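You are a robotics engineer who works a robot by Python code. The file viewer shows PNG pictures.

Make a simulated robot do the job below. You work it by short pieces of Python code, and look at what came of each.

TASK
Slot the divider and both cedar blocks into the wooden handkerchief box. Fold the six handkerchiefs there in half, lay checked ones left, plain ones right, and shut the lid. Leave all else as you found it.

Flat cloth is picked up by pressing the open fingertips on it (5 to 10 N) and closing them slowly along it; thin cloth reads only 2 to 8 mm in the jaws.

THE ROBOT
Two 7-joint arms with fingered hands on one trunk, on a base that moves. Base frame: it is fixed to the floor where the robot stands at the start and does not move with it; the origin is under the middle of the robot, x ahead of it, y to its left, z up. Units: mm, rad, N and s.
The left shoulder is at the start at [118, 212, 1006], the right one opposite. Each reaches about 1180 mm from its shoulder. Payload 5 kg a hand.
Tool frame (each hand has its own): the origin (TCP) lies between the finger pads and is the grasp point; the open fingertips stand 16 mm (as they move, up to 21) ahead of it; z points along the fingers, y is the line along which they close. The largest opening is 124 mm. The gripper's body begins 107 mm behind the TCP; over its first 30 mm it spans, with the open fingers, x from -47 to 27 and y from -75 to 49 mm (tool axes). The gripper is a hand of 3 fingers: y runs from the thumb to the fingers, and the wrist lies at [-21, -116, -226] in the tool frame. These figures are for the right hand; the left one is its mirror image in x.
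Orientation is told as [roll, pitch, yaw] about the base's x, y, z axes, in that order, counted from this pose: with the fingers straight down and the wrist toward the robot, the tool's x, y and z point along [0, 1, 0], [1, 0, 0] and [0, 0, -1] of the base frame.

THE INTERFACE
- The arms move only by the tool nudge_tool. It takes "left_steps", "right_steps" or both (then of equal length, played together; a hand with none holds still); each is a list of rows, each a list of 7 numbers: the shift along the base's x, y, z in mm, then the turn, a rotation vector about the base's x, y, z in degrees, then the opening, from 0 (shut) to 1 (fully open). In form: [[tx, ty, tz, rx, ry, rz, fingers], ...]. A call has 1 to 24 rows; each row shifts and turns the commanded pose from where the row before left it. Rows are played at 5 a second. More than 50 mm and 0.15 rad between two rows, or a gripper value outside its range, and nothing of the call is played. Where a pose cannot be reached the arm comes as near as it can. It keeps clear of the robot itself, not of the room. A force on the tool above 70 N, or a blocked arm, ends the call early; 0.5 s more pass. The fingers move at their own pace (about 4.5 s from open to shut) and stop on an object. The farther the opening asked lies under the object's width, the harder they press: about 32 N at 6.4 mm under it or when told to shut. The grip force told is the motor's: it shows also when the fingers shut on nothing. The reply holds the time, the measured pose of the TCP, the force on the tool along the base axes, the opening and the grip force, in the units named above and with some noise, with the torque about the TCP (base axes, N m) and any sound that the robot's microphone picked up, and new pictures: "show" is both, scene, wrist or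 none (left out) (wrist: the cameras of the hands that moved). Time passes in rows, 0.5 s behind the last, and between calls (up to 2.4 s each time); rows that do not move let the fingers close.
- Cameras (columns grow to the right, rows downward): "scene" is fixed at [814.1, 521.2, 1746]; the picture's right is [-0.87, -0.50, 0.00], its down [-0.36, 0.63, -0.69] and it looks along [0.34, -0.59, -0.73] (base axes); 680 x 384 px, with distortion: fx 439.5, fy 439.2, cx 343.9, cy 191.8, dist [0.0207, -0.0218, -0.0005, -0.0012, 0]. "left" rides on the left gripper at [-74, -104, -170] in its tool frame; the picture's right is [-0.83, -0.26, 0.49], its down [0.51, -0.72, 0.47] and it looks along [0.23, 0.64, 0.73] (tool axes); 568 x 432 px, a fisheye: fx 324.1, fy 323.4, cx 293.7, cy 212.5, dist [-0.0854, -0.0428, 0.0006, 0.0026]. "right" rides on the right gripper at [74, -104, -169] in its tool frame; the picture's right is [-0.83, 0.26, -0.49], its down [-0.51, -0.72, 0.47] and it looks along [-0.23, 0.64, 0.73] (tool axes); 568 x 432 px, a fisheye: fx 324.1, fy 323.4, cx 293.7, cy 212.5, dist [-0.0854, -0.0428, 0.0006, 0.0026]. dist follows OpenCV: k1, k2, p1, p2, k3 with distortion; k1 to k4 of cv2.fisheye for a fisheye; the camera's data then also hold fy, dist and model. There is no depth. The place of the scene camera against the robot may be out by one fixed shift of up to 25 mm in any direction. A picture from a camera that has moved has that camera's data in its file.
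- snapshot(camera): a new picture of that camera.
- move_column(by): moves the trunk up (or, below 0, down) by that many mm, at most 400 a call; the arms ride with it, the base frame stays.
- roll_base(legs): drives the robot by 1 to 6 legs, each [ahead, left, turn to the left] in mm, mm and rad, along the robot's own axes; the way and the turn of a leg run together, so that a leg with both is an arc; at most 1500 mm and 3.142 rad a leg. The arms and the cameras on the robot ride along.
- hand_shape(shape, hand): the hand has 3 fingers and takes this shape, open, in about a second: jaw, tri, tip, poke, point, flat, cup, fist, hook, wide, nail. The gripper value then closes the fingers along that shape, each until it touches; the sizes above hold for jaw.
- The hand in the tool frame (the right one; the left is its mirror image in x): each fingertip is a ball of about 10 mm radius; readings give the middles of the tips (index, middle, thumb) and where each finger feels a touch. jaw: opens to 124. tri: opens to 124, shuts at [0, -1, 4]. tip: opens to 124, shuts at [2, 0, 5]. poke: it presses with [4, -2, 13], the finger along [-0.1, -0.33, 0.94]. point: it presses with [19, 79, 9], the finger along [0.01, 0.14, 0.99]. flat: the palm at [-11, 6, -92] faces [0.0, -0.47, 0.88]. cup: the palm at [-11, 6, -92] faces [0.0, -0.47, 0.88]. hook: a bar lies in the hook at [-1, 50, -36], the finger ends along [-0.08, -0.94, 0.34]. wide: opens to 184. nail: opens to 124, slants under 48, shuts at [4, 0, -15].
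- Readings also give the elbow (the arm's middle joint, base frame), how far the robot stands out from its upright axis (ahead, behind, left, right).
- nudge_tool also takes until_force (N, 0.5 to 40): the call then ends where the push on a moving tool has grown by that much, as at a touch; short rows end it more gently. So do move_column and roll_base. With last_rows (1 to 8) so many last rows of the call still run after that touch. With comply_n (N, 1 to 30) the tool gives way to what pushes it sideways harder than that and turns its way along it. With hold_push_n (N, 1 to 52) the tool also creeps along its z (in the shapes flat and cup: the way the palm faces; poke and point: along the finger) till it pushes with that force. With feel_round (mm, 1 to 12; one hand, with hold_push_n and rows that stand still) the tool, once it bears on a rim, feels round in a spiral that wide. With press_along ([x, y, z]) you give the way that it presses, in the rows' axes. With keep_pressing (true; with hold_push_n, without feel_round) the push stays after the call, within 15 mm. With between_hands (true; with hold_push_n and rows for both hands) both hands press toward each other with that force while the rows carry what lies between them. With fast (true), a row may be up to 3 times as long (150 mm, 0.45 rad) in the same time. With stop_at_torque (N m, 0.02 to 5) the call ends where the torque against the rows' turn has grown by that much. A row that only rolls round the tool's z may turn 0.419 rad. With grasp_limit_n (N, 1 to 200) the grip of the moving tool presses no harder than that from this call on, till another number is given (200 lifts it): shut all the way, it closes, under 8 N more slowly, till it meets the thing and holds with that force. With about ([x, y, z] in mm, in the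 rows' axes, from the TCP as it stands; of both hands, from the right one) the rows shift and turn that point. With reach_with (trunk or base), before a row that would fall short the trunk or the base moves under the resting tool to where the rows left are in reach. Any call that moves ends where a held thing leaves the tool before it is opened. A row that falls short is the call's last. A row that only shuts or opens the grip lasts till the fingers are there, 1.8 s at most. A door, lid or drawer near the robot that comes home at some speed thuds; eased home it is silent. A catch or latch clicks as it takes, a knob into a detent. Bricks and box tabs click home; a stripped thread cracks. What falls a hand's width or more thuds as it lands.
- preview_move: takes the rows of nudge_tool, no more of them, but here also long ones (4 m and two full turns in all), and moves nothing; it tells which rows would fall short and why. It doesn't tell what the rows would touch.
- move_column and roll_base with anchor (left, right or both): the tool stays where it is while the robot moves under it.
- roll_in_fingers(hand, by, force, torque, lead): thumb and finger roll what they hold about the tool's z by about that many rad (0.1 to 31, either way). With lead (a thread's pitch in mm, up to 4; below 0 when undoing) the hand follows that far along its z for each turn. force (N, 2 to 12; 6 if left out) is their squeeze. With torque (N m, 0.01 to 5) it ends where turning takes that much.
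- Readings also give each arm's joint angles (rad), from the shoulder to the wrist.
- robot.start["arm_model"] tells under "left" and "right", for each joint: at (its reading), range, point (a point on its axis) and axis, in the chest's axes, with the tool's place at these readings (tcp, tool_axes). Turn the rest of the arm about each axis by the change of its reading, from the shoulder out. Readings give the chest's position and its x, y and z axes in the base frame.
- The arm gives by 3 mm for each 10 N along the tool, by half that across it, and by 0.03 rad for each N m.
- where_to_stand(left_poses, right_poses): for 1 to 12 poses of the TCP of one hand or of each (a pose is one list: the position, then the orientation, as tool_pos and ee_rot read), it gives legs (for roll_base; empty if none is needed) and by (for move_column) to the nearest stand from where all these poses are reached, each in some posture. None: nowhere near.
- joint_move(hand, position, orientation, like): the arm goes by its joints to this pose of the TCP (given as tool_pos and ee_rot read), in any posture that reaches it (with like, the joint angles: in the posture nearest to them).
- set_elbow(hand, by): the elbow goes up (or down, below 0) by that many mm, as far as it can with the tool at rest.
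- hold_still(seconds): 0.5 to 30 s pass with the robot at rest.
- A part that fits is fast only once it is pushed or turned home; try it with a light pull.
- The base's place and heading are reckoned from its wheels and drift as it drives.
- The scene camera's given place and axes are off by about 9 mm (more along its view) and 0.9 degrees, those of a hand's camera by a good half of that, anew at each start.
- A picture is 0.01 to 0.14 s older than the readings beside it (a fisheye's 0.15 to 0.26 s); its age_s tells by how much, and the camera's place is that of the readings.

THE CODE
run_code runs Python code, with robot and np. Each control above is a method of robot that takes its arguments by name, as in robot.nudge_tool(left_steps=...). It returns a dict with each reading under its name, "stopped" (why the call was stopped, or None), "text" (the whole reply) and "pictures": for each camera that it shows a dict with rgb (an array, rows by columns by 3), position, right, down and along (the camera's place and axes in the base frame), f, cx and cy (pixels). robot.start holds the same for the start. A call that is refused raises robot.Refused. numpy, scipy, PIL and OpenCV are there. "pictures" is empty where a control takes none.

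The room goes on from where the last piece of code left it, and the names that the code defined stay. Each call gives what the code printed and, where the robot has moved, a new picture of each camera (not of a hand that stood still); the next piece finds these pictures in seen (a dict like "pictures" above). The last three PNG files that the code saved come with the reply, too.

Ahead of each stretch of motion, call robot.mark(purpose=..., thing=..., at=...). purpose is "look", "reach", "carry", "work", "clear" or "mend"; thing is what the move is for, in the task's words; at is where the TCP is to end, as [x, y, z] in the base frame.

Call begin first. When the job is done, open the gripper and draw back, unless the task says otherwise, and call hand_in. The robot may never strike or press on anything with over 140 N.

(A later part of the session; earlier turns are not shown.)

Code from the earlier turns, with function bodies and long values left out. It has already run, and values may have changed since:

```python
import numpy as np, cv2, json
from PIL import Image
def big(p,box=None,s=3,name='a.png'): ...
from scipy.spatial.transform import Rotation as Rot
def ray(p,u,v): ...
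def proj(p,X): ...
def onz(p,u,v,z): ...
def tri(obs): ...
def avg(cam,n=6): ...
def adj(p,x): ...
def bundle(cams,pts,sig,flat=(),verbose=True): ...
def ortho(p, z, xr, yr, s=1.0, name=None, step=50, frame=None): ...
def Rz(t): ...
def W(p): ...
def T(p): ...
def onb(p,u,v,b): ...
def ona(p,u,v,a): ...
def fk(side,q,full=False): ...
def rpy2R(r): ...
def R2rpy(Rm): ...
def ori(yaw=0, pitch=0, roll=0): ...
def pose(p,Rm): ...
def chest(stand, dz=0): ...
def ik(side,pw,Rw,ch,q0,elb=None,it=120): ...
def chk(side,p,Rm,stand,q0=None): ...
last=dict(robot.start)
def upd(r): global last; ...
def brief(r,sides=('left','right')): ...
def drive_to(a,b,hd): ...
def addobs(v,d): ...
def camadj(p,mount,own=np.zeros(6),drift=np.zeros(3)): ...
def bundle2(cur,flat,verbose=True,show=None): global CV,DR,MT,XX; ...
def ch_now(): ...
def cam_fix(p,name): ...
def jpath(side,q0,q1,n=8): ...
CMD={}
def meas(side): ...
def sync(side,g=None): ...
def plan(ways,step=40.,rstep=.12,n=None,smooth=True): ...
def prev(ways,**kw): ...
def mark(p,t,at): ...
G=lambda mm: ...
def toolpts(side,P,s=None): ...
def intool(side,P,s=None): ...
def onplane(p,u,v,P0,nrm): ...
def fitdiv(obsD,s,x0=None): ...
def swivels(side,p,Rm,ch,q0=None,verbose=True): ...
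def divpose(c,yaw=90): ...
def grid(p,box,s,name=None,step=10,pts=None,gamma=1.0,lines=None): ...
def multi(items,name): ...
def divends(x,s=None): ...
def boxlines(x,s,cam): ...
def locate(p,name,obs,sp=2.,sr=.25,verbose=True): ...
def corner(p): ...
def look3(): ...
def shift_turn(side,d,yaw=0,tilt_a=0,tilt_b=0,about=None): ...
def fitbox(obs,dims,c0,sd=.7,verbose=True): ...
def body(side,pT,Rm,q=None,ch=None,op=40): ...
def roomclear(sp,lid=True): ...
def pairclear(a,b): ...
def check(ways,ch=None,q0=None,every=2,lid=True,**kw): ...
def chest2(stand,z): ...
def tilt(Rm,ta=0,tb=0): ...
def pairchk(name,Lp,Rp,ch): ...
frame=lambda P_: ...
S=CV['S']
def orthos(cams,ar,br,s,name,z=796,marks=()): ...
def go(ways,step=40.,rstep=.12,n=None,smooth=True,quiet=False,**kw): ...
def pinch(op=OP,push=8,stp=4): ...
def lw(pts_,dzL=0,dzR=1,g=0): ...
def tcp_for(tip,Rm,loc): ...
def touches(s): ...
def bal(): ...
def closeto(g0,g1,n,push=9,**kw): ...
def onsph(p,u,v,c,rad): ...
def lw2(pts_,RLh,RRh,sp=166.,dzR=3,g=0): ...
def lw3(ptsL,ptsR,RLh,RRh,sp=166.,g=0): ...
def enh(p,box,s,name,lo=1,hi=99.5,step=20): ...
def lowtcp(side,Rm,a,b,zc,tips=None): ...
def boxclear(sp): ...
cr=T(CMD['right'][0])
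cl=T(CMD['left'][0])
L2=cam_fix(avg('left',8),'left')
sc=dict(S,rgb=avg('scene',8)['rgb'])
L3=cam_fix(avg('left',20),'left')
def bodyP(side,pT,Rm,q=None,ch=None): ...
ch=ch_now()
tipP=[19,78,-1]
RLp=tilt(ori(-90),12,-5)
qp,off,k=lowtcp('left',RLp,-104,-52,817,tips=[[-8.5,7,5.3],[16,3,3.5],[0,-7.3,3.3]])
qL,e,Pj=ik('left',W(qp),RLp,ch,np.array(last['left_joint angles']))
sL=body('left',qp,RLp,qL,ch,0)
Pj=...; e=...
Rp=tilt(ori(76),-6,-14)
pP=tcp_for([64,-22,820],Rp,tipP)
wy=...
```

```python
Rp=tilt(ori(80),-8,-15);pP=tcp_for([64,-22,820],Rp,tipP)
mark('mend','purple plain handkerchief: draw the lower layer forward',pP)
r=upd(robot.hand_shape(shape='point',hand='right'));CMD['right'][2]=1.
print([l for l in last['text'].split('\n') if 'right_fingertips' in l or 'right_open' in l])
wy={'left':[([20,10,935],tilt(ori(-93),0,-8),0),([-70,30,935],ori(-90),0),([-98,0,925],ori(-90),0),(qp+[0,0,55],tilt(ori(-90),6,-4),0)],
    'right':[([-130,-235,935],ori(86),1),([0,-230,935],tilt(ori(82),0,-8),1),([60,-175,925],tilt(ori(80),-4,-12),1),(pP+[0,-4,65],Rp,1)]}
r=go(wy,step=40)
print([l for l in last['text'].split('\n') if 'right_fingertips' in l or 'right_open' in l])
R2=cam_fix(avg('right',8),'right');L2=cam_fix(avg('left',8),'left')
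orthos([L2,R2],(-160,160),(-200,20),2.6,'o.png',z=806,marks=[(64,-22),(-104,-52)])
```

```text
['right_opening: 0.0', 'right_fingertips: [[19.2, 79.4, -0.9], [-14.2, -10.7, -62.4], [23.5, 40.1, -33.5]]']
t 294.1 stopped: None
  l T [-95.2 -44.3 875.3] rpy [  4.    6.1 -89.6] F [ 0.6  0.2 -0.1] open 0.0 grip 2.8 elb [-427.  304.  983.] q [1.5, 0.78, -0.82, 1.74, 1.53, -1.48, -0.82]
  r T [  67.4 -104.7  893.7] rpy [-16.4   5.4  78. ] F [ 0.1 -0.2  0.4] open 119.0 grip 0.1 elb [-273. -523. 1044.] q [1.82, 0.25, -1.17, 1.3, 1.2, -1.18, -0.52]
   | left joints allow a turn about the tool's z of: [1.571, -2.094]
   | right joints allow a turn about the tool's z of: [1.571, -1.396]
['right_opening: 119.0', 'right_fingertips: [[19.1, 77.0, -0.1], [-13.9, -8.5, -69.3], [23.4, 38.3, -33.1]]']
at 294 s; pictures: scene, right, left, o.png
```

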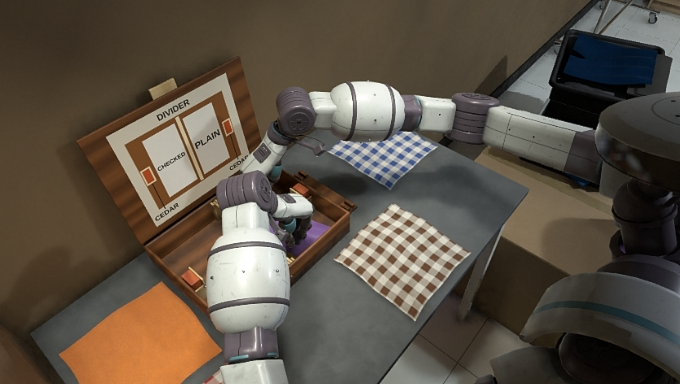

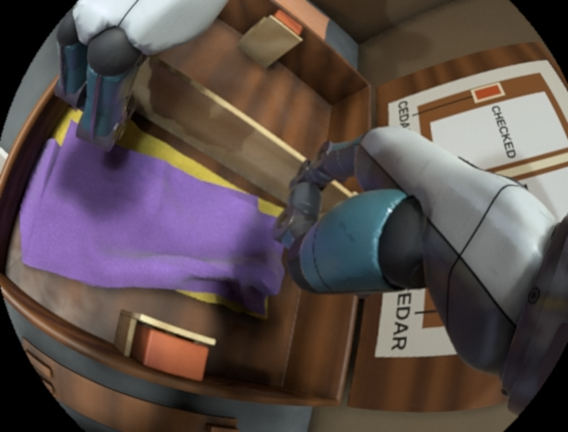

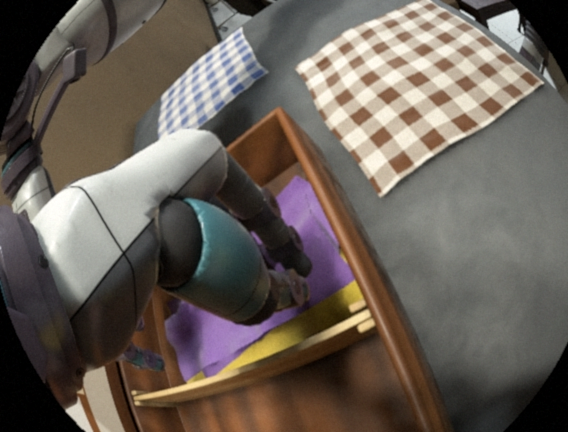

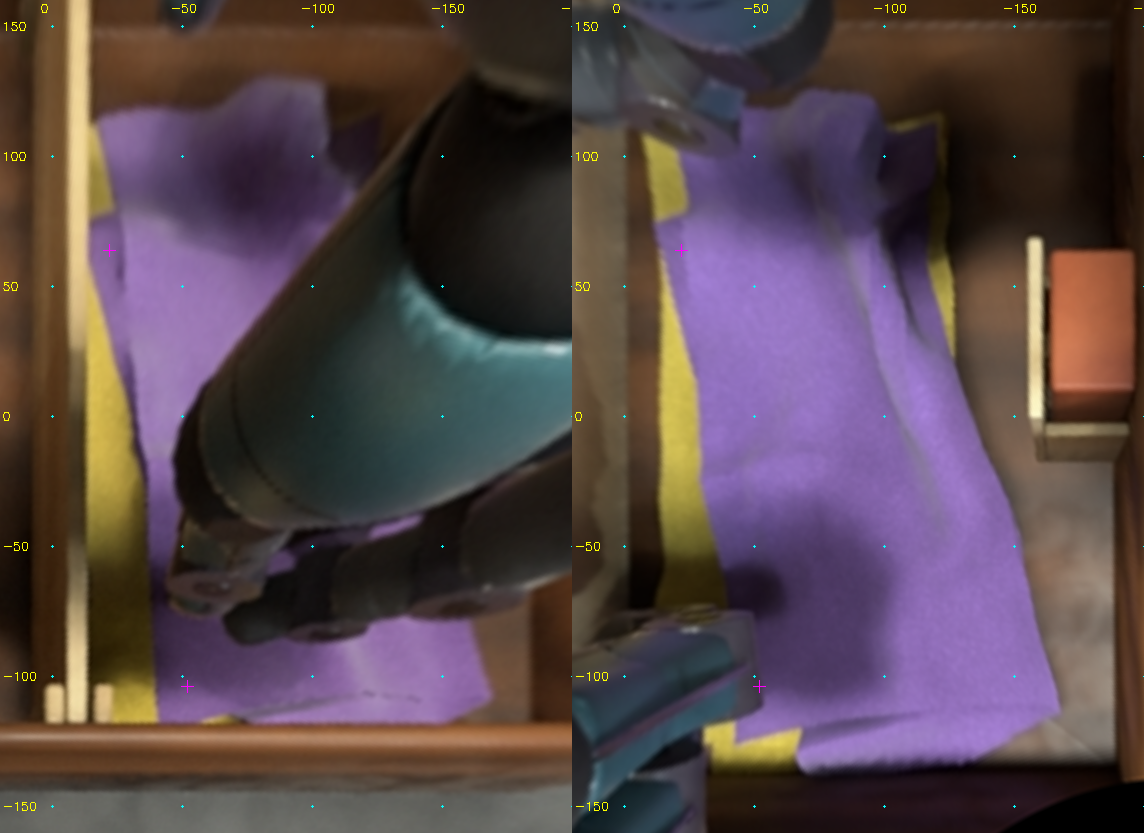

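```python
tipP=[19.1,77.3,0]
pP=tcp_for([65,-20,822],Rp,tipP);qp2=qp+[0,3,1.5]
r=go({'left':[(qp2+[0,0,15],RLp,0),(qp2,RLp,0)],'right':[(pP+[0,-1,18],Rp,1),(pP,Rp,1)]},step=14,quiet=True);bal()
r=go({'left':[(None,None,0)]},n=[4],hold_push_n=6,press_along=[0,0,-1],keep_pressing=True,quiet=True)
r=go({'right':[(None,None,1)]},n=[4],hold_push_n=3,press_along=[0,0,-1]);bal()
print(T(toolpts('right',[tipP])),T(toolpts('left',[[-8.5,7,5.3]])))
cr=T(CMD['right'][0])
r=go({'right':[(cr+[17,1.5,0],None,1)]},step=6,hold_push_n=3,press_along=[0,0,-1]);bal()
R2=cam_fix(avg('right',8),'right');L2=cam_fix(avg('left',8),'left')
orthos([L2,R2],(-160,160),(-200,20),2.6,'o.png',z=806)
```

```text
left F [ 1.4 -0.8 -3.7] load centre y 10 [False, False, False] open 0.0  [[-8.4, 7.8, 4.2], [16.0, 4.1, 4.6], [-0.3, -6.1, 2.5]]
right F [-0.7 -0.3 -1.3] load centre y 82 [False, False, False] open 119.0  [[19.1, 77.0, -0.1], [-13.9, -8.5, -69.3], [23.4, 38.3, -33.1]]
t 298.1 stopped: None
  r T [ 67.3 -97.5 831.2] rpy [-16.4   5.1  78. ] F [0.6 0.1 1.7] open 119.0 grip 0.0 elb [-281. -516. 1016.] q [1.76, 0.24, -1.2, 1.26, 1.16, -1.1, -0.54]
   | left_mean force: [1.56, -0.99, 6.15]
   | left_still pressing with: 6
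   | right_mean force: [0.18, -0.26, 1.88]
   | right joints allow a turn about the tool's z of: [1.396, -1.222]
left F [ 2.2 -0.4 -6. ] load centre y 4 [False, False, False] open 0.0  [[-9.5, 7.1, 5.0], [15.6, 3.1, 5.3], [-0.3, -6.1, 2.5]]
right F [-1.   0.1 -1.5] load centre y 46 [False, False, False] open 119.0  [[18.5, 78.9, 0.5], [-13.9, -8.5, -69.3], [23.4, 38.3, -33.1]]
[[ 65.2 -18.9 819. ]] [[-103.2  -48.   815.9]]
t 299.1 stopped: None
  r T [ 83.7 -96.2 831. ] rpy [-16.2   5.   78.2] F [-1.2 -0.4  2.9] open 0.0 grip 0.1 elb [-279. -504. 1019.] q [1.77, 0.21, -1.19, 1.19, 1.18, -1.09, -0.59]
   | left_still pressing with: 6
   | right joints allow a turn about the tool's z of: [1.396, -1.047]
left F [ 2.5 -0.5 -5.8] load centre y 5 [False, False, False] open 0.0  [[-9.5, 7.1, 5.0], [15.6, 3.1, 5.3], [-0.3, -6.1, 2.5]]
right F [ 0.3 -0.9 -3. ] load centre y 71 [False, False, False] open 0.0  [[18.2, 76.0, -0.1], [-13.9, -8.5, -69.3], [23.4, 38.3, -33.1]]
at 300 s; pictures: scene, right, left, o.png
```

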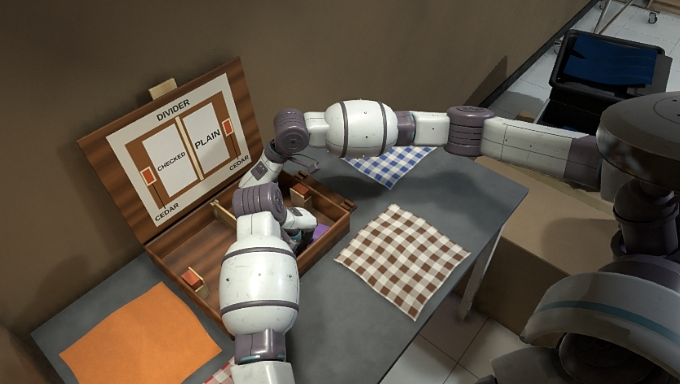

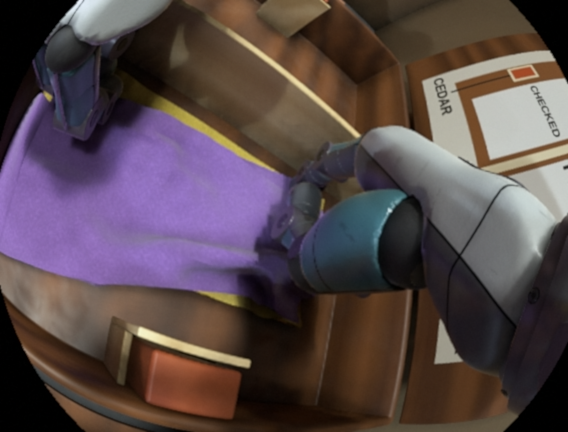

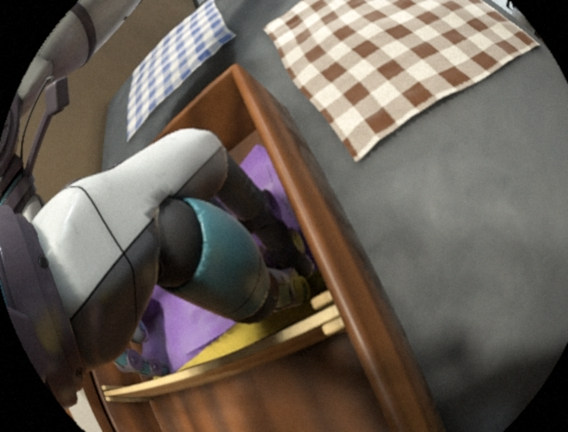

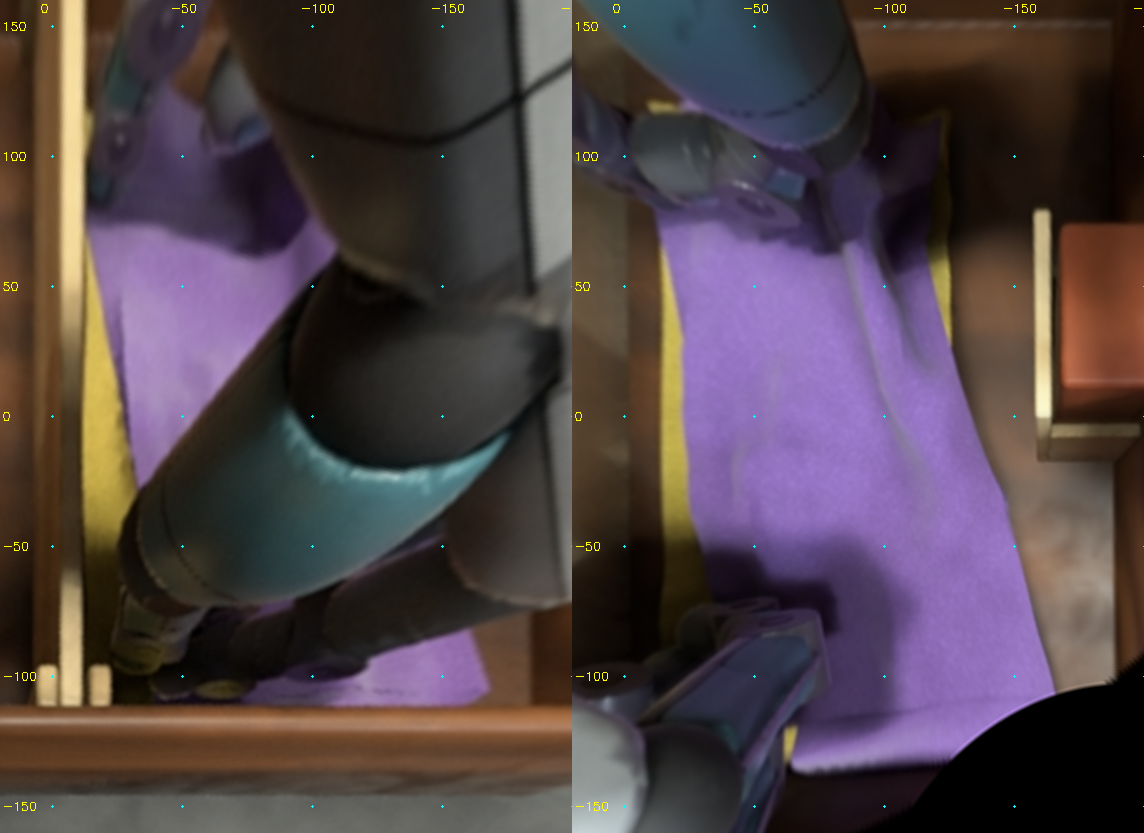

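```python
cr=T(CMD['right'][0])
r=go({'right':[(cr+[18,0,0],None,1)]},step=6,hold_push_n=3,press_along=[0,0,-1],quiet=True);bal()
cr=T(CMD['right'][0]);sync('left',0);cl=T(CMD['left'][0])
mark('clear','purple plain handkerchief',[40,-170,925])
wy={'right':[(cr+[0,-2,22],None,1),(cr+[-15,-15,70],None,1),([45,-165,930],tilt(ori(84),-3,-10),1)],'left':[(cl+[0,-1,22],None,0),(cl+[0,0,70],tilt(ori(-90),5,-3),G(30)),([-110,-10,925],ori(-90),G(60))]}
r=go(wy,step=28)
R2=cam_fix(avg('right',8),'right');L2=cam_fix(avg('left',8),'left');sc=dict(S,rgb=avg('scene',8)['rgb'])
orthos([L2,R2],(-160,160),(-200,20),2.6,'o.png',z=806)
```

```text
left F [ 2.5 -0.7 -5.6] load centre y 2 [False, False, False] open 0.0  [[-9.5, 7.1, 5.0], [15.6, 3.1, 5.3], [-0.3, -6.1, 2.5]]
right F [-0.  -0.8 -2.6] load centre y 88 [False, False, False] open 0.0  [[19.1, 77.6, 0.2], [-13.9, -8.5, -69.3], [23.4, 38.3, -33.1]]
t 305.1 stopped: None
  r T [  45.4 -164.5  930.3] rpy [-10.6   2.1  83.3] F [ 0.1 -0.2  0.4] open 0.0 grip 0.1 elb [-285. -575. 1044.] q [1.81, 0.36, -1.07, 1.36, 1.38, -1.26, -0.64]
  l T [-110.    -9.4  922.7] rpy [  0.1   0.4 -90.2] F [0.4 0.4 0.1] open 46.7 grip 0.0 elb [-442.  322.  993.] q [1.5, 0.83, -0.72, 1.72, 1.69, -1.55, -0.85]
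   | left joints allow a turn about the tool's z of: [2.269, -3.491]
   | right joints allow a turn about the tool's z of: [3.491, -2.269]
at 305 s; pictures: scene, right, left, o.png
```

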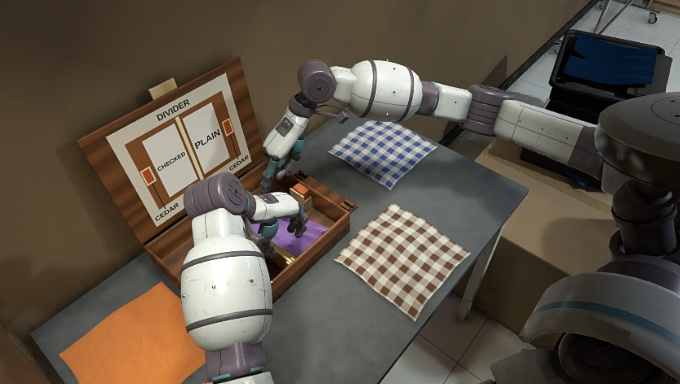

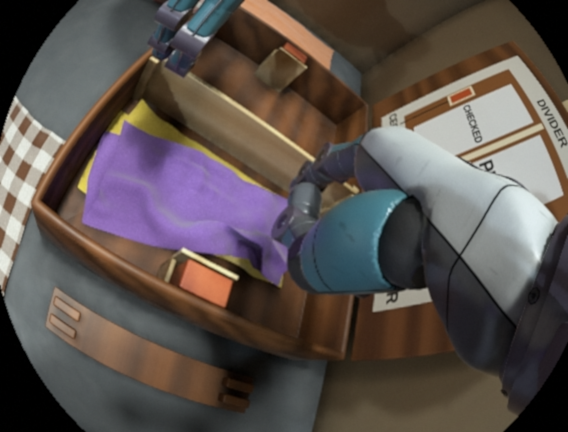

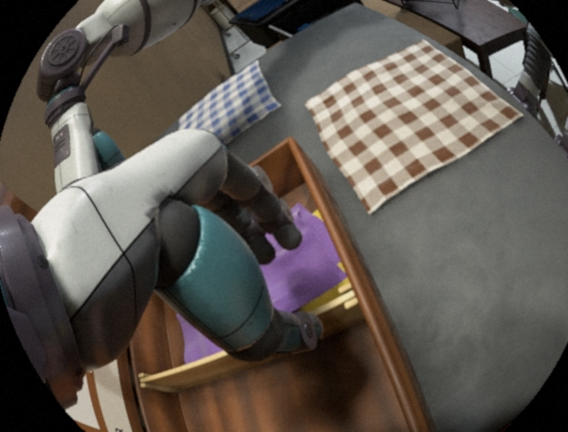

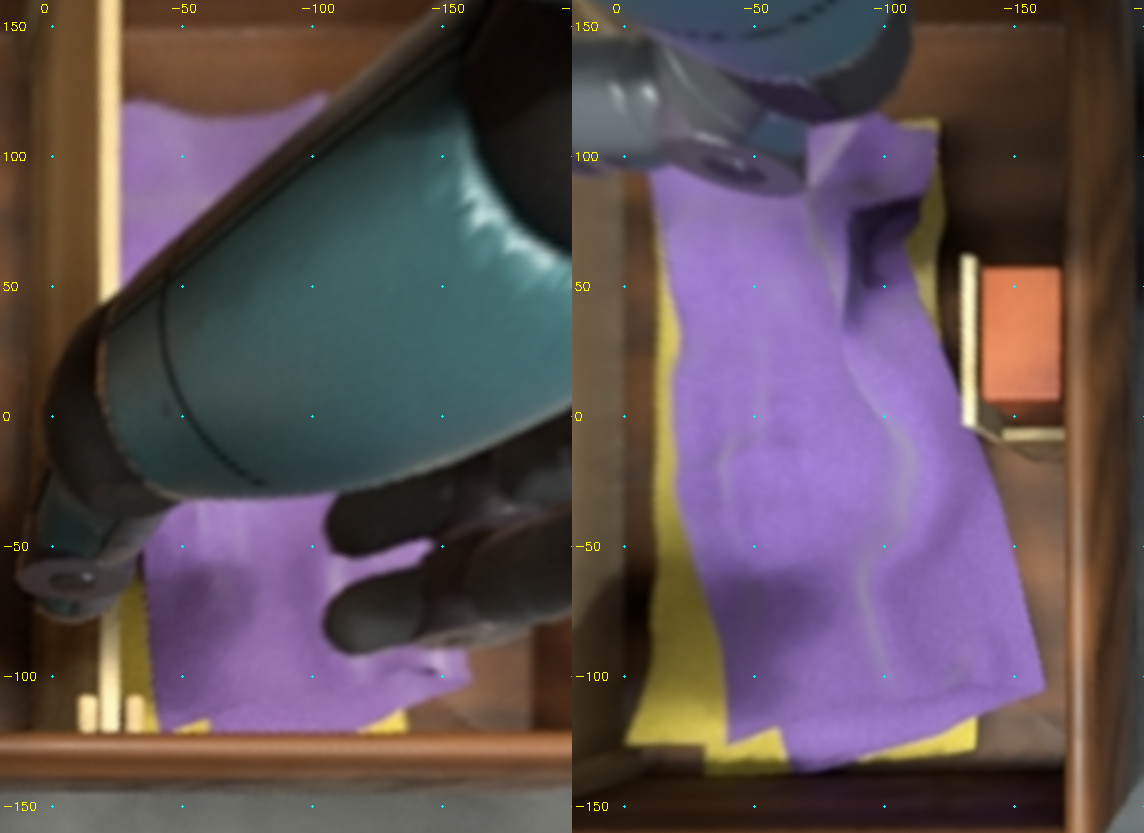

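```python
OP=37
RL0=ori(-91.5,.35);RR0=ori(88.5,.2)
wy={'right':[([-90,-300,935],ori(88),G(OP)),([-320,-310,905],RR0,G(OP)),([-384,-221,862],RR0,G(OP)),([-384,-221,818],RR0,G(OP))],
    'left':[([-130,0,925],ori(-90),G(OP)),([-175,-70,920],RL0,G(OP)),([-214,-228,860],RL0,G(OP)),([-214,-228,815],RL0,G(OP))]}
check(wy,step=45,every=2)
_=prev(wy,step=45)
```

```text
0 (124, 1, 1) l e0 elb[-445, 326, 995] {} | r e0 elb[-298, -605, 1040] {}
2 (146, 1, 1) l e0 elb[-452, 331, 995] {} | r e0 elb[-325, -659, 1032] {}
4 (165, 1, 1) l e0 elb[-457, 335, 995] {} | r e0 elb[-354, -701, 1025] {}
6 (166, 1, 1) l e0 elb[-461, 338, 994] {} | r e0 elb[-383, -736, 1019] {}
8 (165, 1, 1) l e0 elb[-462, 337, 991] {} | r e0 elb[-422, -774, 1015] {}
10 (167, 1, 1) l e0 elb[-459, 333, 986] {} | r e0 elb[-458, -803, 1014] {}
12 (161, 1, 1) l e0 elb[-454, 325, 980] {} | r e0 elb[-478, -816, 1012] {}
14 (117, 1, 1) l e0 elb[-432, 294, 962] {} | r e0 elb[-463, -798, 994] {}
16 (96, 7, 8) l e0 elb[-408, 249, 936] {} | r e0 elb[-438, -762, 967] {}
18 (87, 11, 7) l e0 elb[-415, 241, 919] {} | r e0 elb[-446, -757, 949] {}
19 (87, 11, 7) l e0 elb[-423, 241, 909] {} | r e0 elb[-456, -759, 939] {}
20 rows; every row is in reach
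left fingertips at the last pose, as now bent (base frame): [[1058.0, -151.0, 809.0], [1083.0, -157.0, 808.0], [1084.0, -76.0, 811.0]]
right fingertips at the last pose, as now bent (base frame): [[909.0, 3.0, 818.0], [922.0, -88.0, 888.0], [896.0, -35.0, 851.0]]
at 305 s; pictures: scene
```

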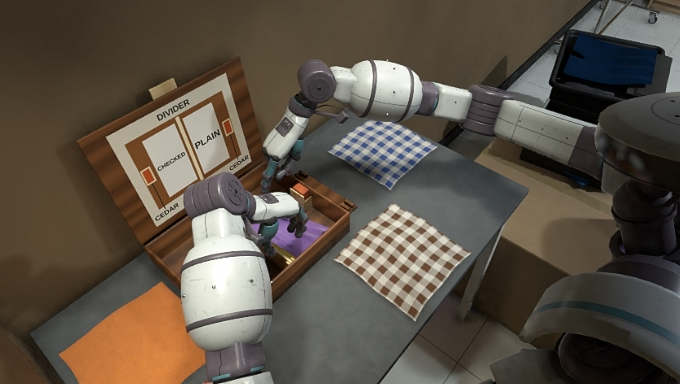

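```python
mark('reach','brown checked handkerchief',[-384,-221,817])
r=upd(robot.hand_shape(shape='jaw',hand='right'));CMD['right'][2]=1.
wy={s:wy[s][:3] for s in wy}
r=go(wy,step=45,grasp_limit_n=7.5)
L1=cam_fix(avg('left',8),'left');R1=cam_fix(avg('right',8),'right')
orthos([L1,R1],(-450,-150),(-380,-70),2.5,'o.png',z=797,marks=[(-214,-228),(-384,-221)])
```

```text
t 310.5 stopped: None
  r T [-383.2 -221.6  862.5] rpy [-0.1  0.  88.4] F [0.  0.  0.5] open 37.2 grip 0.0 elb [-436. -756.  961.] q [1.44, 0.8, -1.09, 2.44, 1.27, -1.24, -0.06]
  l T [-213.3 -228.7  858.1] rpy [ -0.1   0.3 -91.6] F [ 0.5  0.4 -0.2] open 38.2 grip 0.0 elb [-406.  240.  929.] q [1.43, 0.61, -0.91, 2.0, 1.42, -1.39, -0.47]
   | left joints allow a turn about the tool's z of: [2.967, -1.222]
   | right joints allow a turn about the tool's z of: [0.175, -1.92]
at 311 s; pictures: scene, right, left, o.png
```

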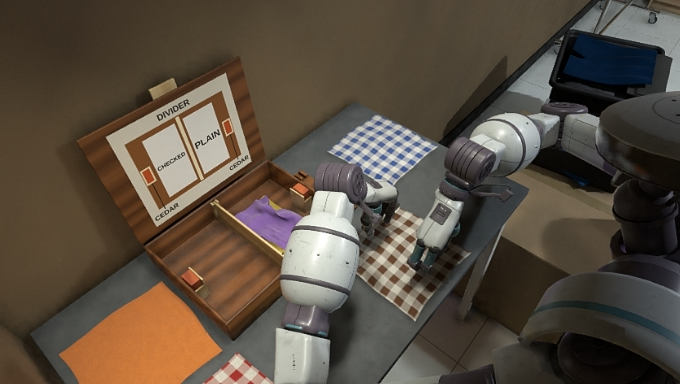

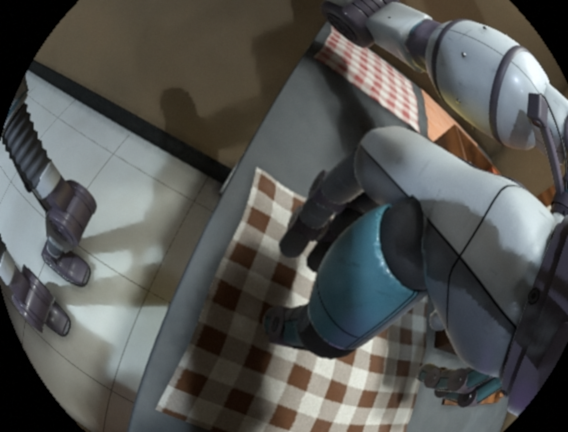

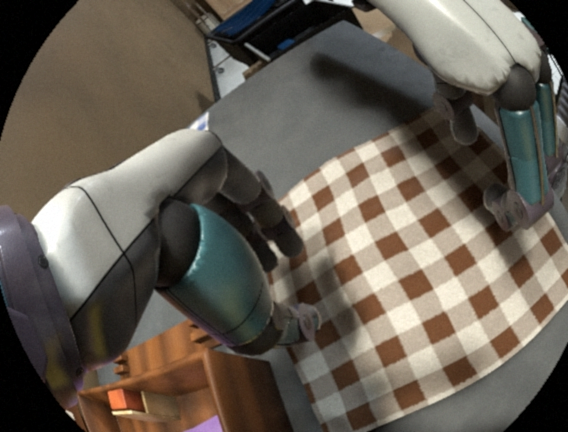

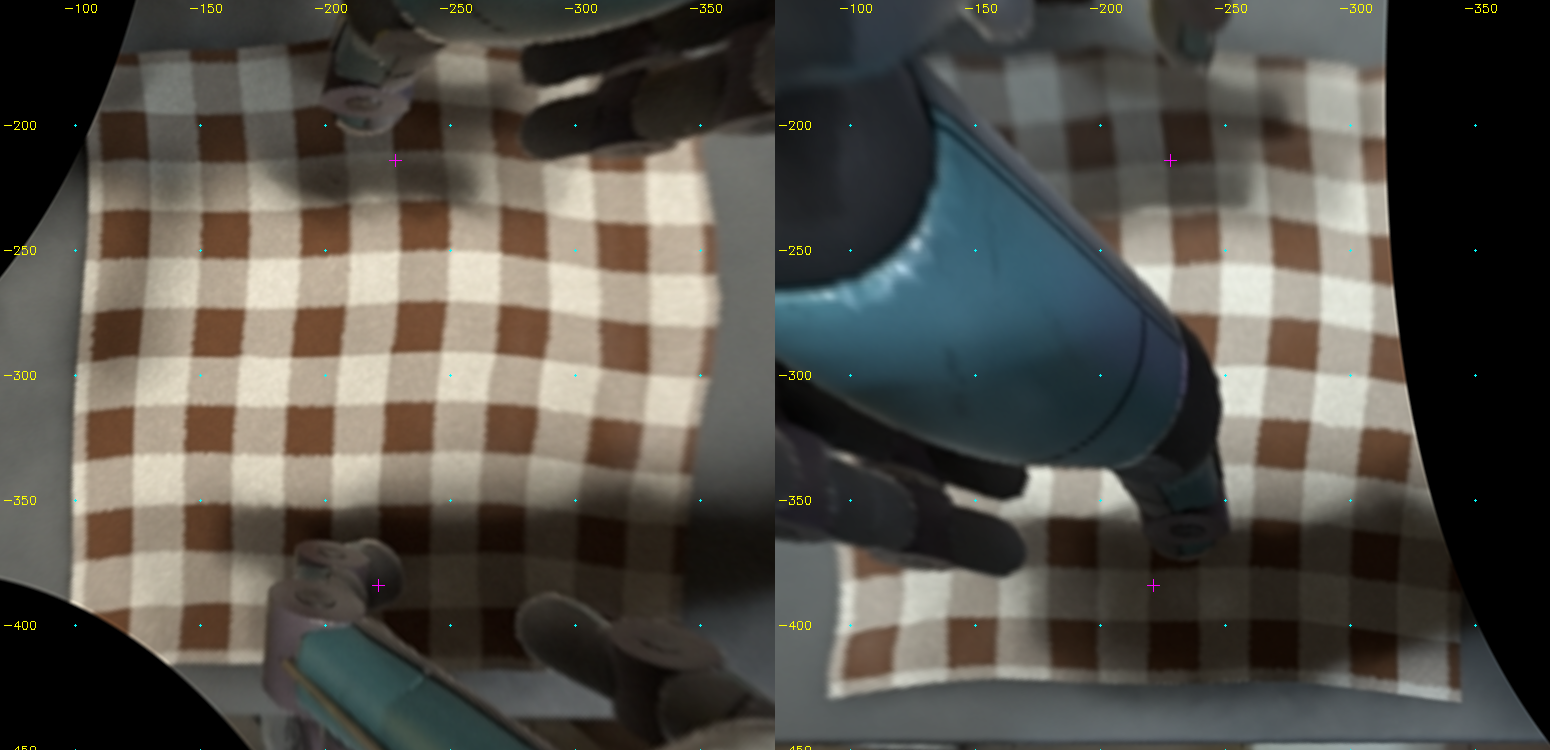

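```python
def ycen(s):
    Rm=rpy2R(last[s+'_ee_rot']);F=Rm.T@np.array(last[s+'_ft_force']);M=Rm.T@np.array(last[s+'_wrist_torque'])
    return (M[0]*1000+16*F[1])/F[2] if abs(F[2])>2 else 0.
def pitchby(Rm,d): return Rm@Rot.from_euler('x',np.radians(d)).as_matrix()
print(np.allclose(pitchby(ori(-90,0),-1),ori(-90,1),atol=1e-6),np.allclose(pitchby(ori(90,0),1),ori(90,1),atol=1e-6))
RL0=ori(-93,.35);RR0=ori(87,.2)
r=go({'left':[([-210,-230,816],RL0,G(OP))],'right':[([-381,-220.3,818.5],RR0,G(OP))]},step=16,quiet=True)
r=go({'left':[(None,None,None)],'right':[(None,None,None)]},n=[4],hold_push_n=8);bal()
```

```text
True False
t 313.2 stopped: None
  l T [-210.2 -230.3  813.3] rpy [  0.3   0.  -93.1] F [1.3 0.  8.9] open 38.2 grip 0.1 elb [-419.  237.  911.] q [1.38, 0.61, -0.93, 1.96, 1.39, -1.35, -0.55]
  r T [-380.1 -219.7  817.5] rpy [ 0.  -0.3 86.8] F [0.6 0.9 7. ] open 37.6 grip 0.0 elb [-457. -759.  940.] q [1.36, 0.8, -1.12, 2.4, 1.18, -1.19, -0.09]
   | left_mean force: [0.93, 0.08, 5.71]
   | left_touch: [[-13.1, 29.3, 16.2], -, [-5.1, -34.1, 15.8]]
   | right_mean force: [0.96, 0.17, 5.63]
   | right_touch: [[13.8, 29.0, 16.3], -, [4.5, -34.2, 15.7]]
   | left joints allow a turn about the tool's z of: [2.793, -1.222]
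   | right joints allow a turn about the tool's z of: [0.349, -1.92]
left F [ 1.4 -0.1 -8.9] load centre y 9 [True, False, True] open 38.2  [[-7.7, 28.0, 4.5], [14.9, 28.0, 5.3], [0.3, -28.9, 2.7]]
right F [-0.6  1.  -7. ] load centre y 13 [True, False, True] open 37.6  [[8.6, 27.6, 5.0], [-15.0, 28.1, 4.1], [-0.3, -30.2, 3.6]]
at 313 s; pictures: scene, right, left
```

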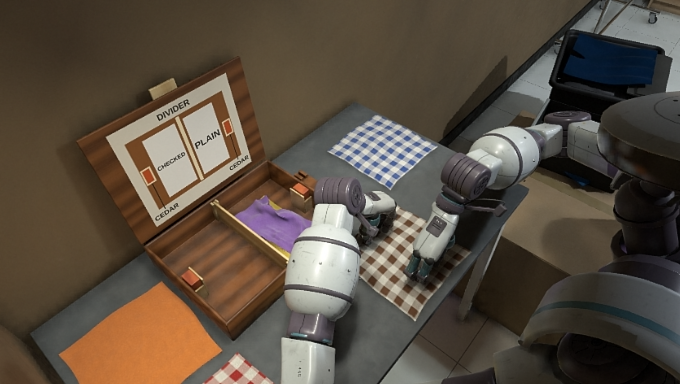

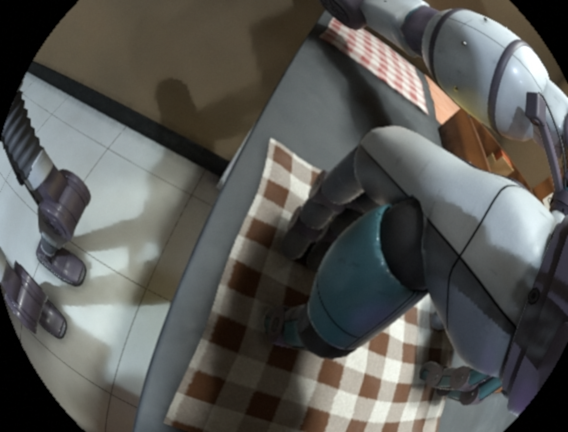

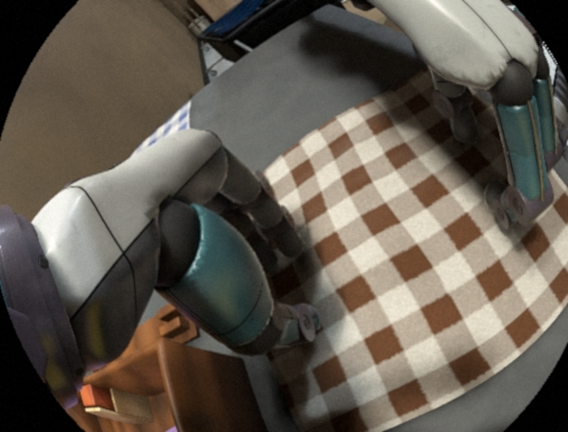

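```python
mark('work','brown checked handkerchief: pinch its midline',[-381,-220,817])
r=go({'left':[(None,None,0)],'right':[(None,None,0)]},n=[4],hold_push_n=8,grasp_limit_n=7.5);bal()
L2=cam_fix(avg('left',8),'left');R2=cam_fix(avg('right',8),'right')
multi([(L2,(230,90,568,370),2.4,dict(step=40,gamma=.7)),(R2,(200,170,520,432),2.4,dict(step=40,gamma=.7))],'m.png')
orthos([L2,R2],(-450,-150),(-380,-70),2.5,'o.png',z=798,marks=[(-210,-229.3),(-381,-221)])
```

```text
t 316.6 stopped: None
  l T [-210.6 -228.6  814.1] rpy [  0.    0.3 -93. ] F [-0.8  3.3  8.3] open 0.0 grip 7.3 elb [-419.  237.  912.] q [1.38, 0.61, -0.93, 1.96, 1.39, -1.36, -0.55]
  r T [-380.8 -218.2  817.1] rpy [-0.1 -0.5 86.7] F [1.5 3.4 8.2] open 0.5 grip 8.2 elb [-457. -758.  939.] q [1.36, 0.8, -1.12, 2.41, 1.18, -1.19, -0.09]
   | left_mean force: [0.11, 3.33, 7.21]
   | left_touch: [-, -, [-3.4, -9.4, 10.9]]
   | right_mean force: [1.63, 3.04, 6.71]
   | right_touch: [[13.6, 25.2, 16.2], -, -]
   | left joints allow a turn about the tool's z of: [2.793, -1.222]
   | right joints allow a turn about the tool's z of: [0.349, -1.92]
left F [-1.  -3.3 -8.3] load centre y -12 [False, False, True] open 0.0  [[-9.5, 2.5, 5.4], [15.7, -0.2, 3.9], [0.8, -10.3, 4.8]]
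right F [-1.3  3.6 -8.2] load centre y 11 [True, False, False] open 0.5  [[7.7, 23.4, 3.9], [-15.4, 0.9, 4.3], [1.3, 0.4, 2.4]]
at 317 s; pictures: scene, right, left, m.png, o.png
```

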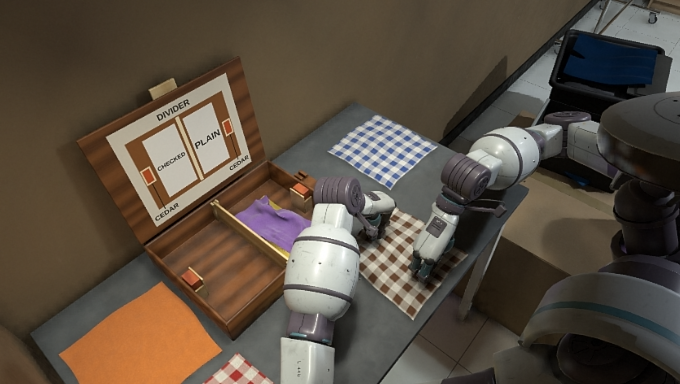

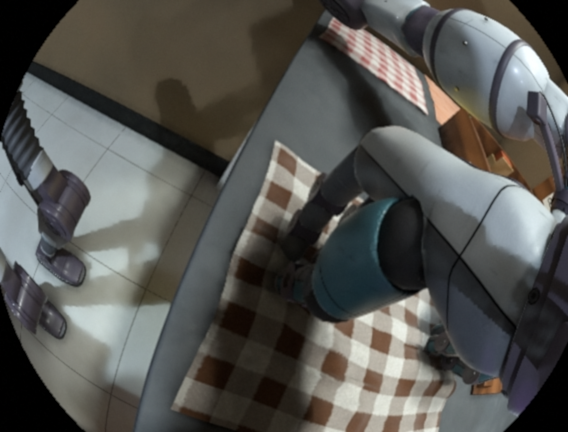

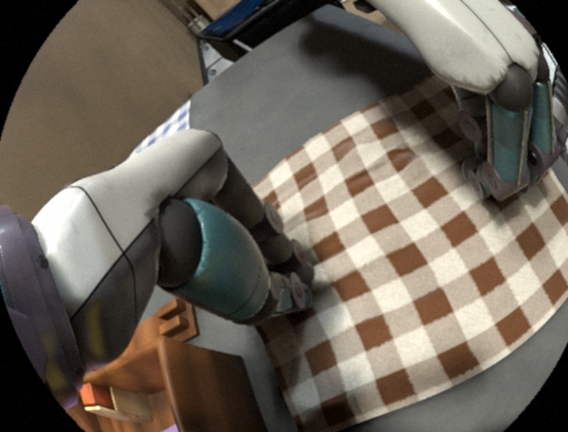

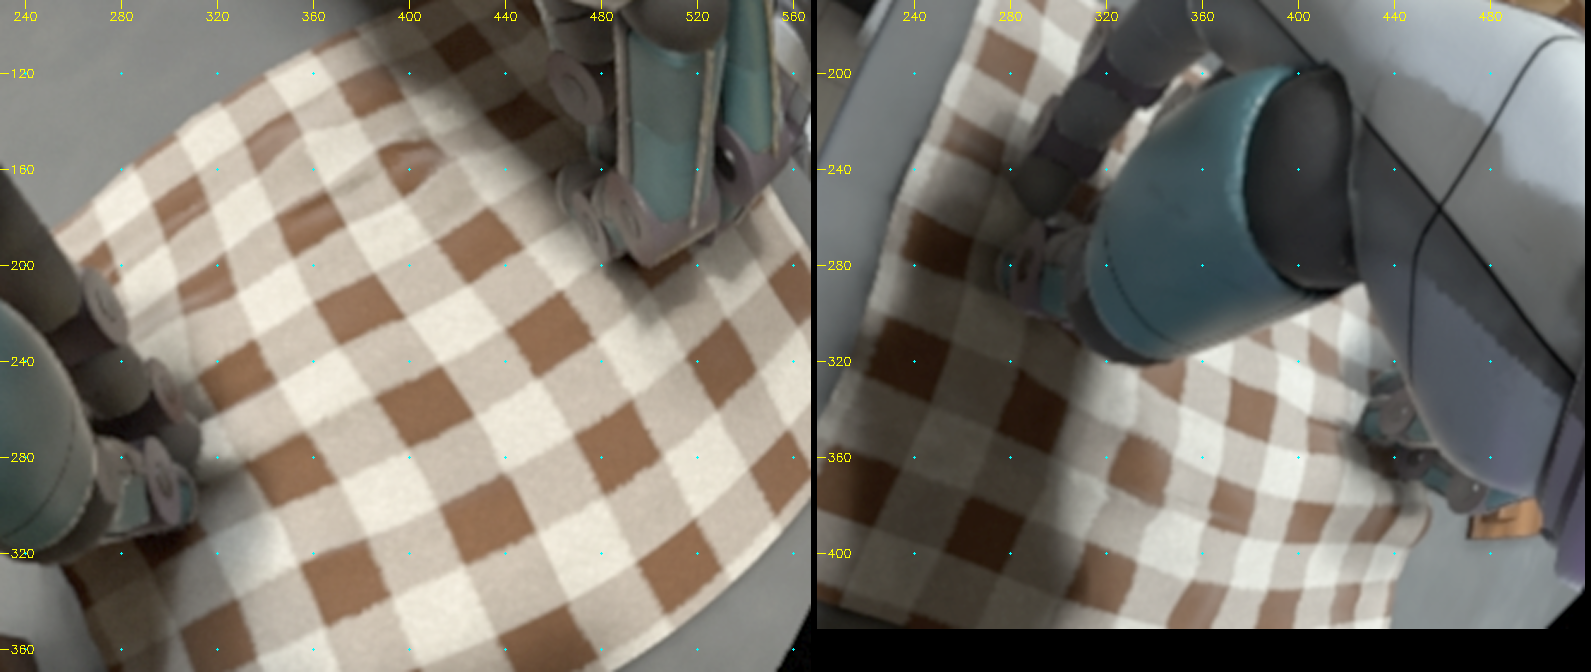

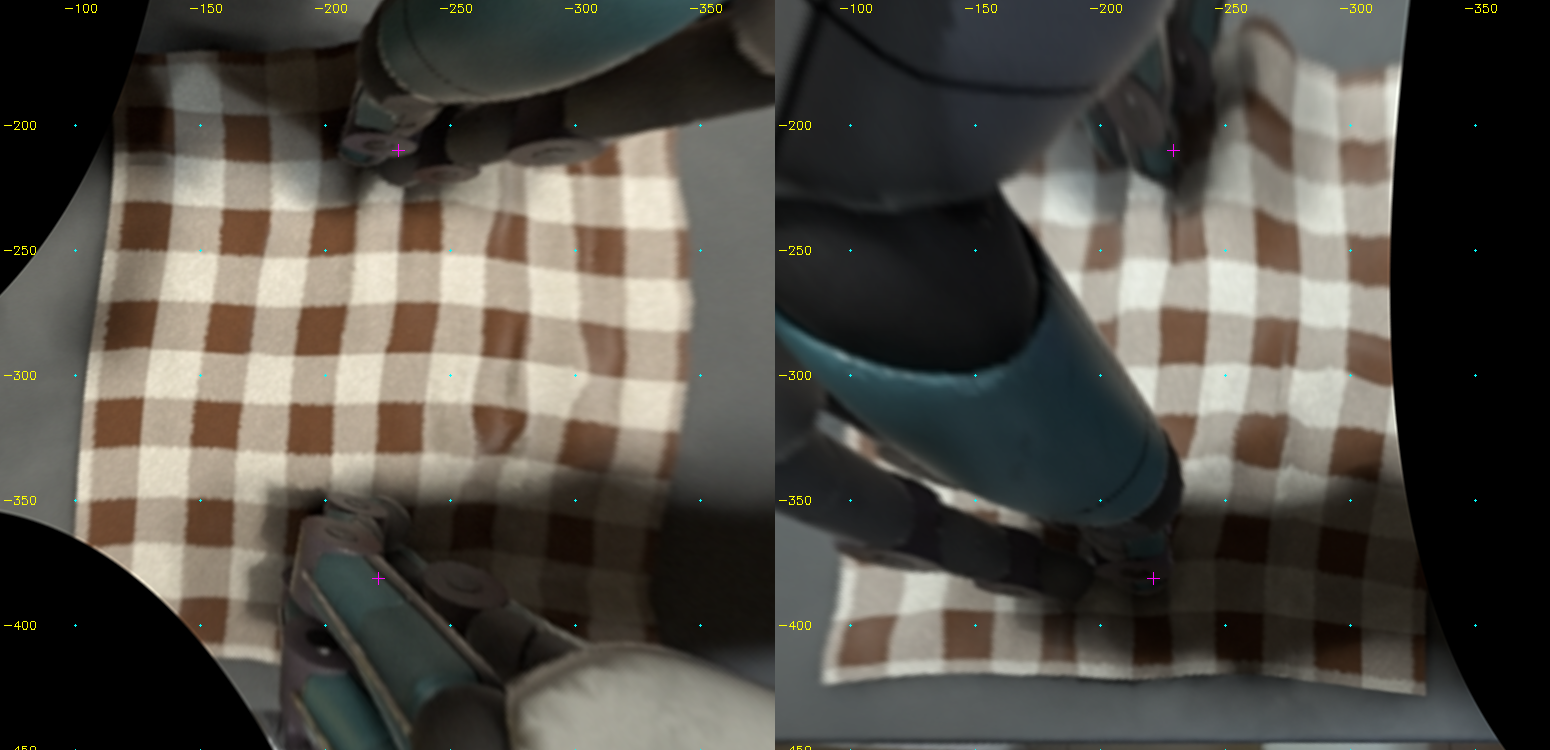

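```python
OP=60
mark('mend','brown checked handkerchief: pinch again, wider',[-381,-214,817])
cl=T(CMD['left'][0]);cr=T(CMD['right'][0])
r=go({'left':[(cl+[0,0,8],None,0),(cl+[0,0,20],None,G(OP))],'right':[(cr+[0,0,8],None,0),(cr+[0,4,20],None,G(OP))]},n=[1,8],grasp_limit_n=200);bal()
L2=cam_fix(avg('left',8),'left');R2=cam_fix(avg('right',8),'right')
Image.fromarray(np.hstack([ortho(L2,797,(-450,-150),(-380,-70),2.5,None,frame=frame),ortho(R2,800,(-450,-150),(-380,-70),2.5,None,frame=frame)])).save('o.png')
```

```text
t 318.9 stopped: None
  l T [-210.5 -229.8  829.7] rpy [ -0.1   0.  -93.1] F [ 0.4  0.2 -0.4] open 59.6 grip 0.1 elb [-413.  236.  917.] q [1.4, 0.61, -0.92, 1.97, 1.41, -1.37, -0.53]
  r T [-380.1 -216.2  833.6] rpy [ 0.   0.1 86.8] F [-0.   0.1  0.3] open 55.9 grip 0.1 elb [-446. -753.  944.] q [1.39, 0.79, -1.11, 2.42, 1.2, -1.22, -0.06]
   | left joints allow a turn about the tool's z of: [2.793, -1.222]
   | right joints allow a turn about the tool's z of: [0.349, -1.92]
left F [ 0.4 -0.2  0.4] load centre y nan [False, False, False] open 59.6  [[-8.3, 39.1, 5.5], [16.2, 40.5, 4.8], [0.5, -41.0, 2.7]]
right F [ 0.   0.1 -0.3] load centre y nan [False, False, False] open 55.9  [[8.7, 39.5, 5.0], [-15.9, 39.9, 5.0], [-0.1, -39.8, 3.7]]
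at 319 s; pictures: scene, right, left, o.png
```

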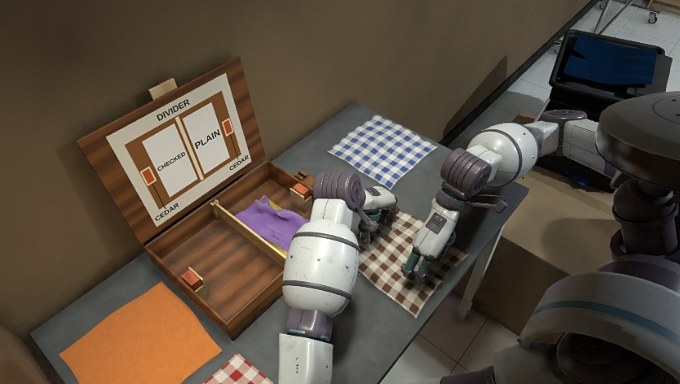

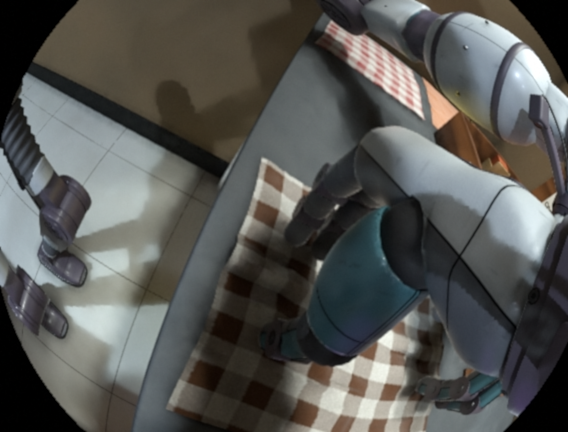

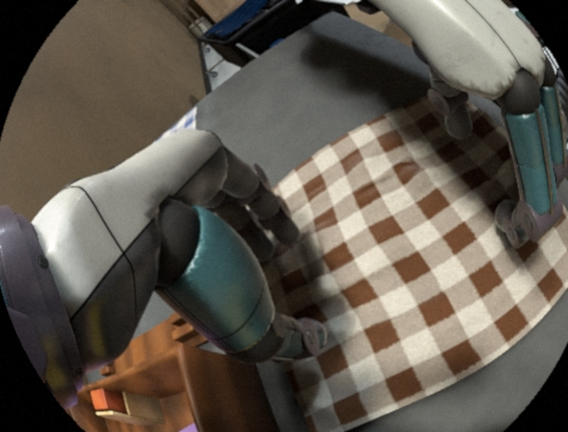

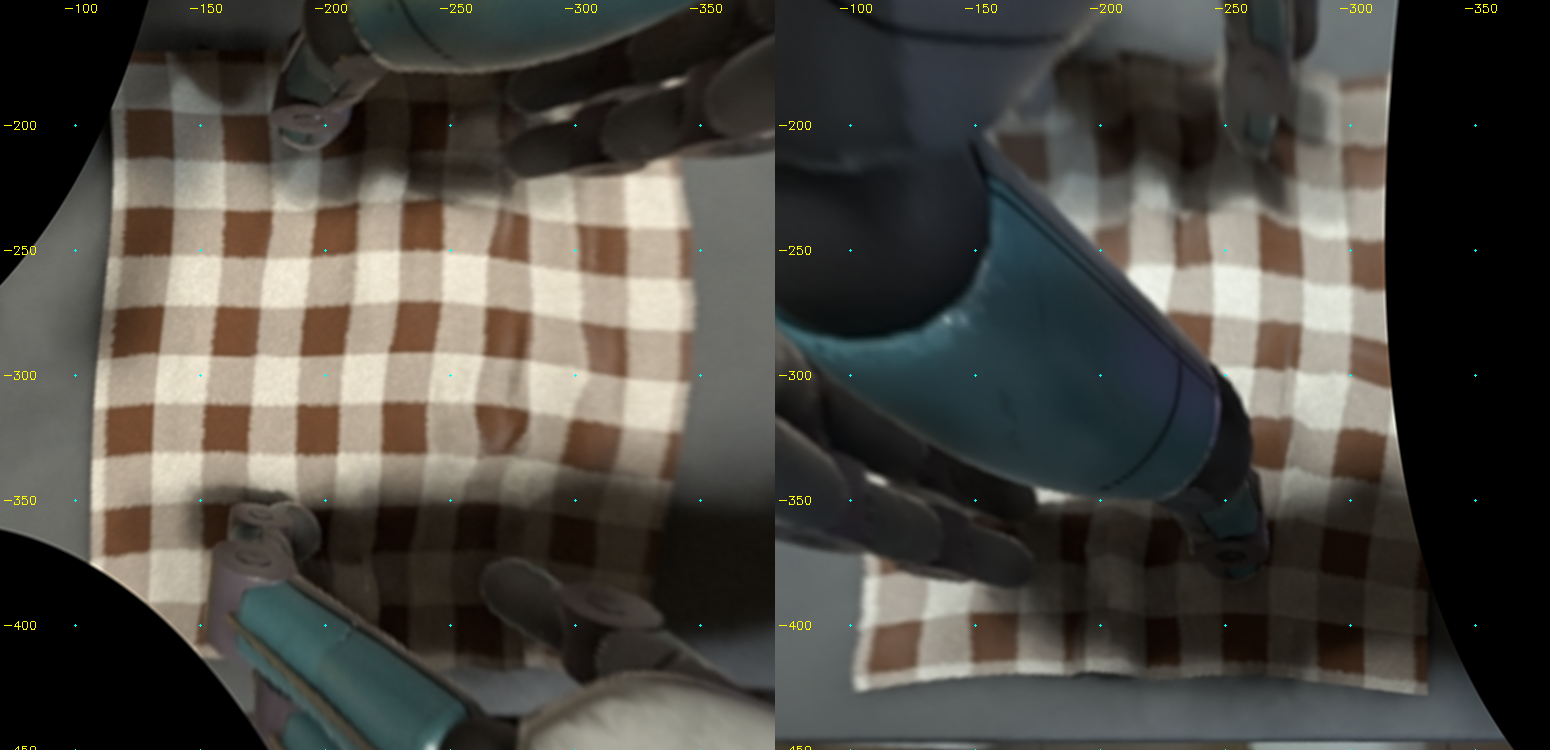

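```python
OP=50
RL0=ori(-94,.35);RR0=ori(86,.3)
r=go({'left':[([-210,-233,822],RL0,G(OP)),([-210,-233,816],RL0,G(OP))],'right':[([-381,-214.7,825],RR0,G(OP)),([-381,-214.7,819],RR0,G(OP))]},n=[2,1],quiet=True)
r=go({'left':[(None,None,None)],'right':[(None,None,None)]},n=[4],hold_push_n=9);bal()
```

```text
t 321.2 stopped: None
  l T [-210.8 -233.   813.5] rpy [  0.    0.  -94.1] F [1.4 0.5 9.6] open 48.0 grip 0.2 elb [-417.  233.  910.] q [1.38, 0.6, -0.93, 1.95, 1.4, -1.36, -0.56]
  r T [-380.8 -214.   817.3] rpy [ 0.  -0.2 85.8] F [1.4 0.5 9.2] open 50.4 grip 0.1 elb [-454. -754.  935.] q [1.36, 0.79, -1.12, 2.41, 1.15, -1.2, -0.06]
   | left_mean force: [1.25, 0.24, 7.77]
   | left_touch: [[-13.1, 36.4, 17.2], -, [-5.2, -41.3, 16.2]]
   | right_mean force: [0.93, 0.18, 7.68]
   | right_touch: [[13.3, 34.9, 15.7], -, -]
   | left joints allow a turn about the tool's z of: [2.793, -1.222]
   | right joints allow a turn about the tool's z of: [0.349, -1.92]
left F [ 1.4 -0.6 -9.6] load centre y -5 [True, False, True] open 48.0  [[-8.0, 33.9, 4.9], [16.0, 33.8, 4.8], [-0.2, -36.4, 4.7]]
right F [-1.4  0.6 -9.2] load centre y 4 [True, False, False] open 50.4  [[8.3, 33.9, 4.9], [-15.1, 34.7, 5.1], [0.6, -35.8, 3.0]]
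at 321 s; pictures: scene, right, left
```

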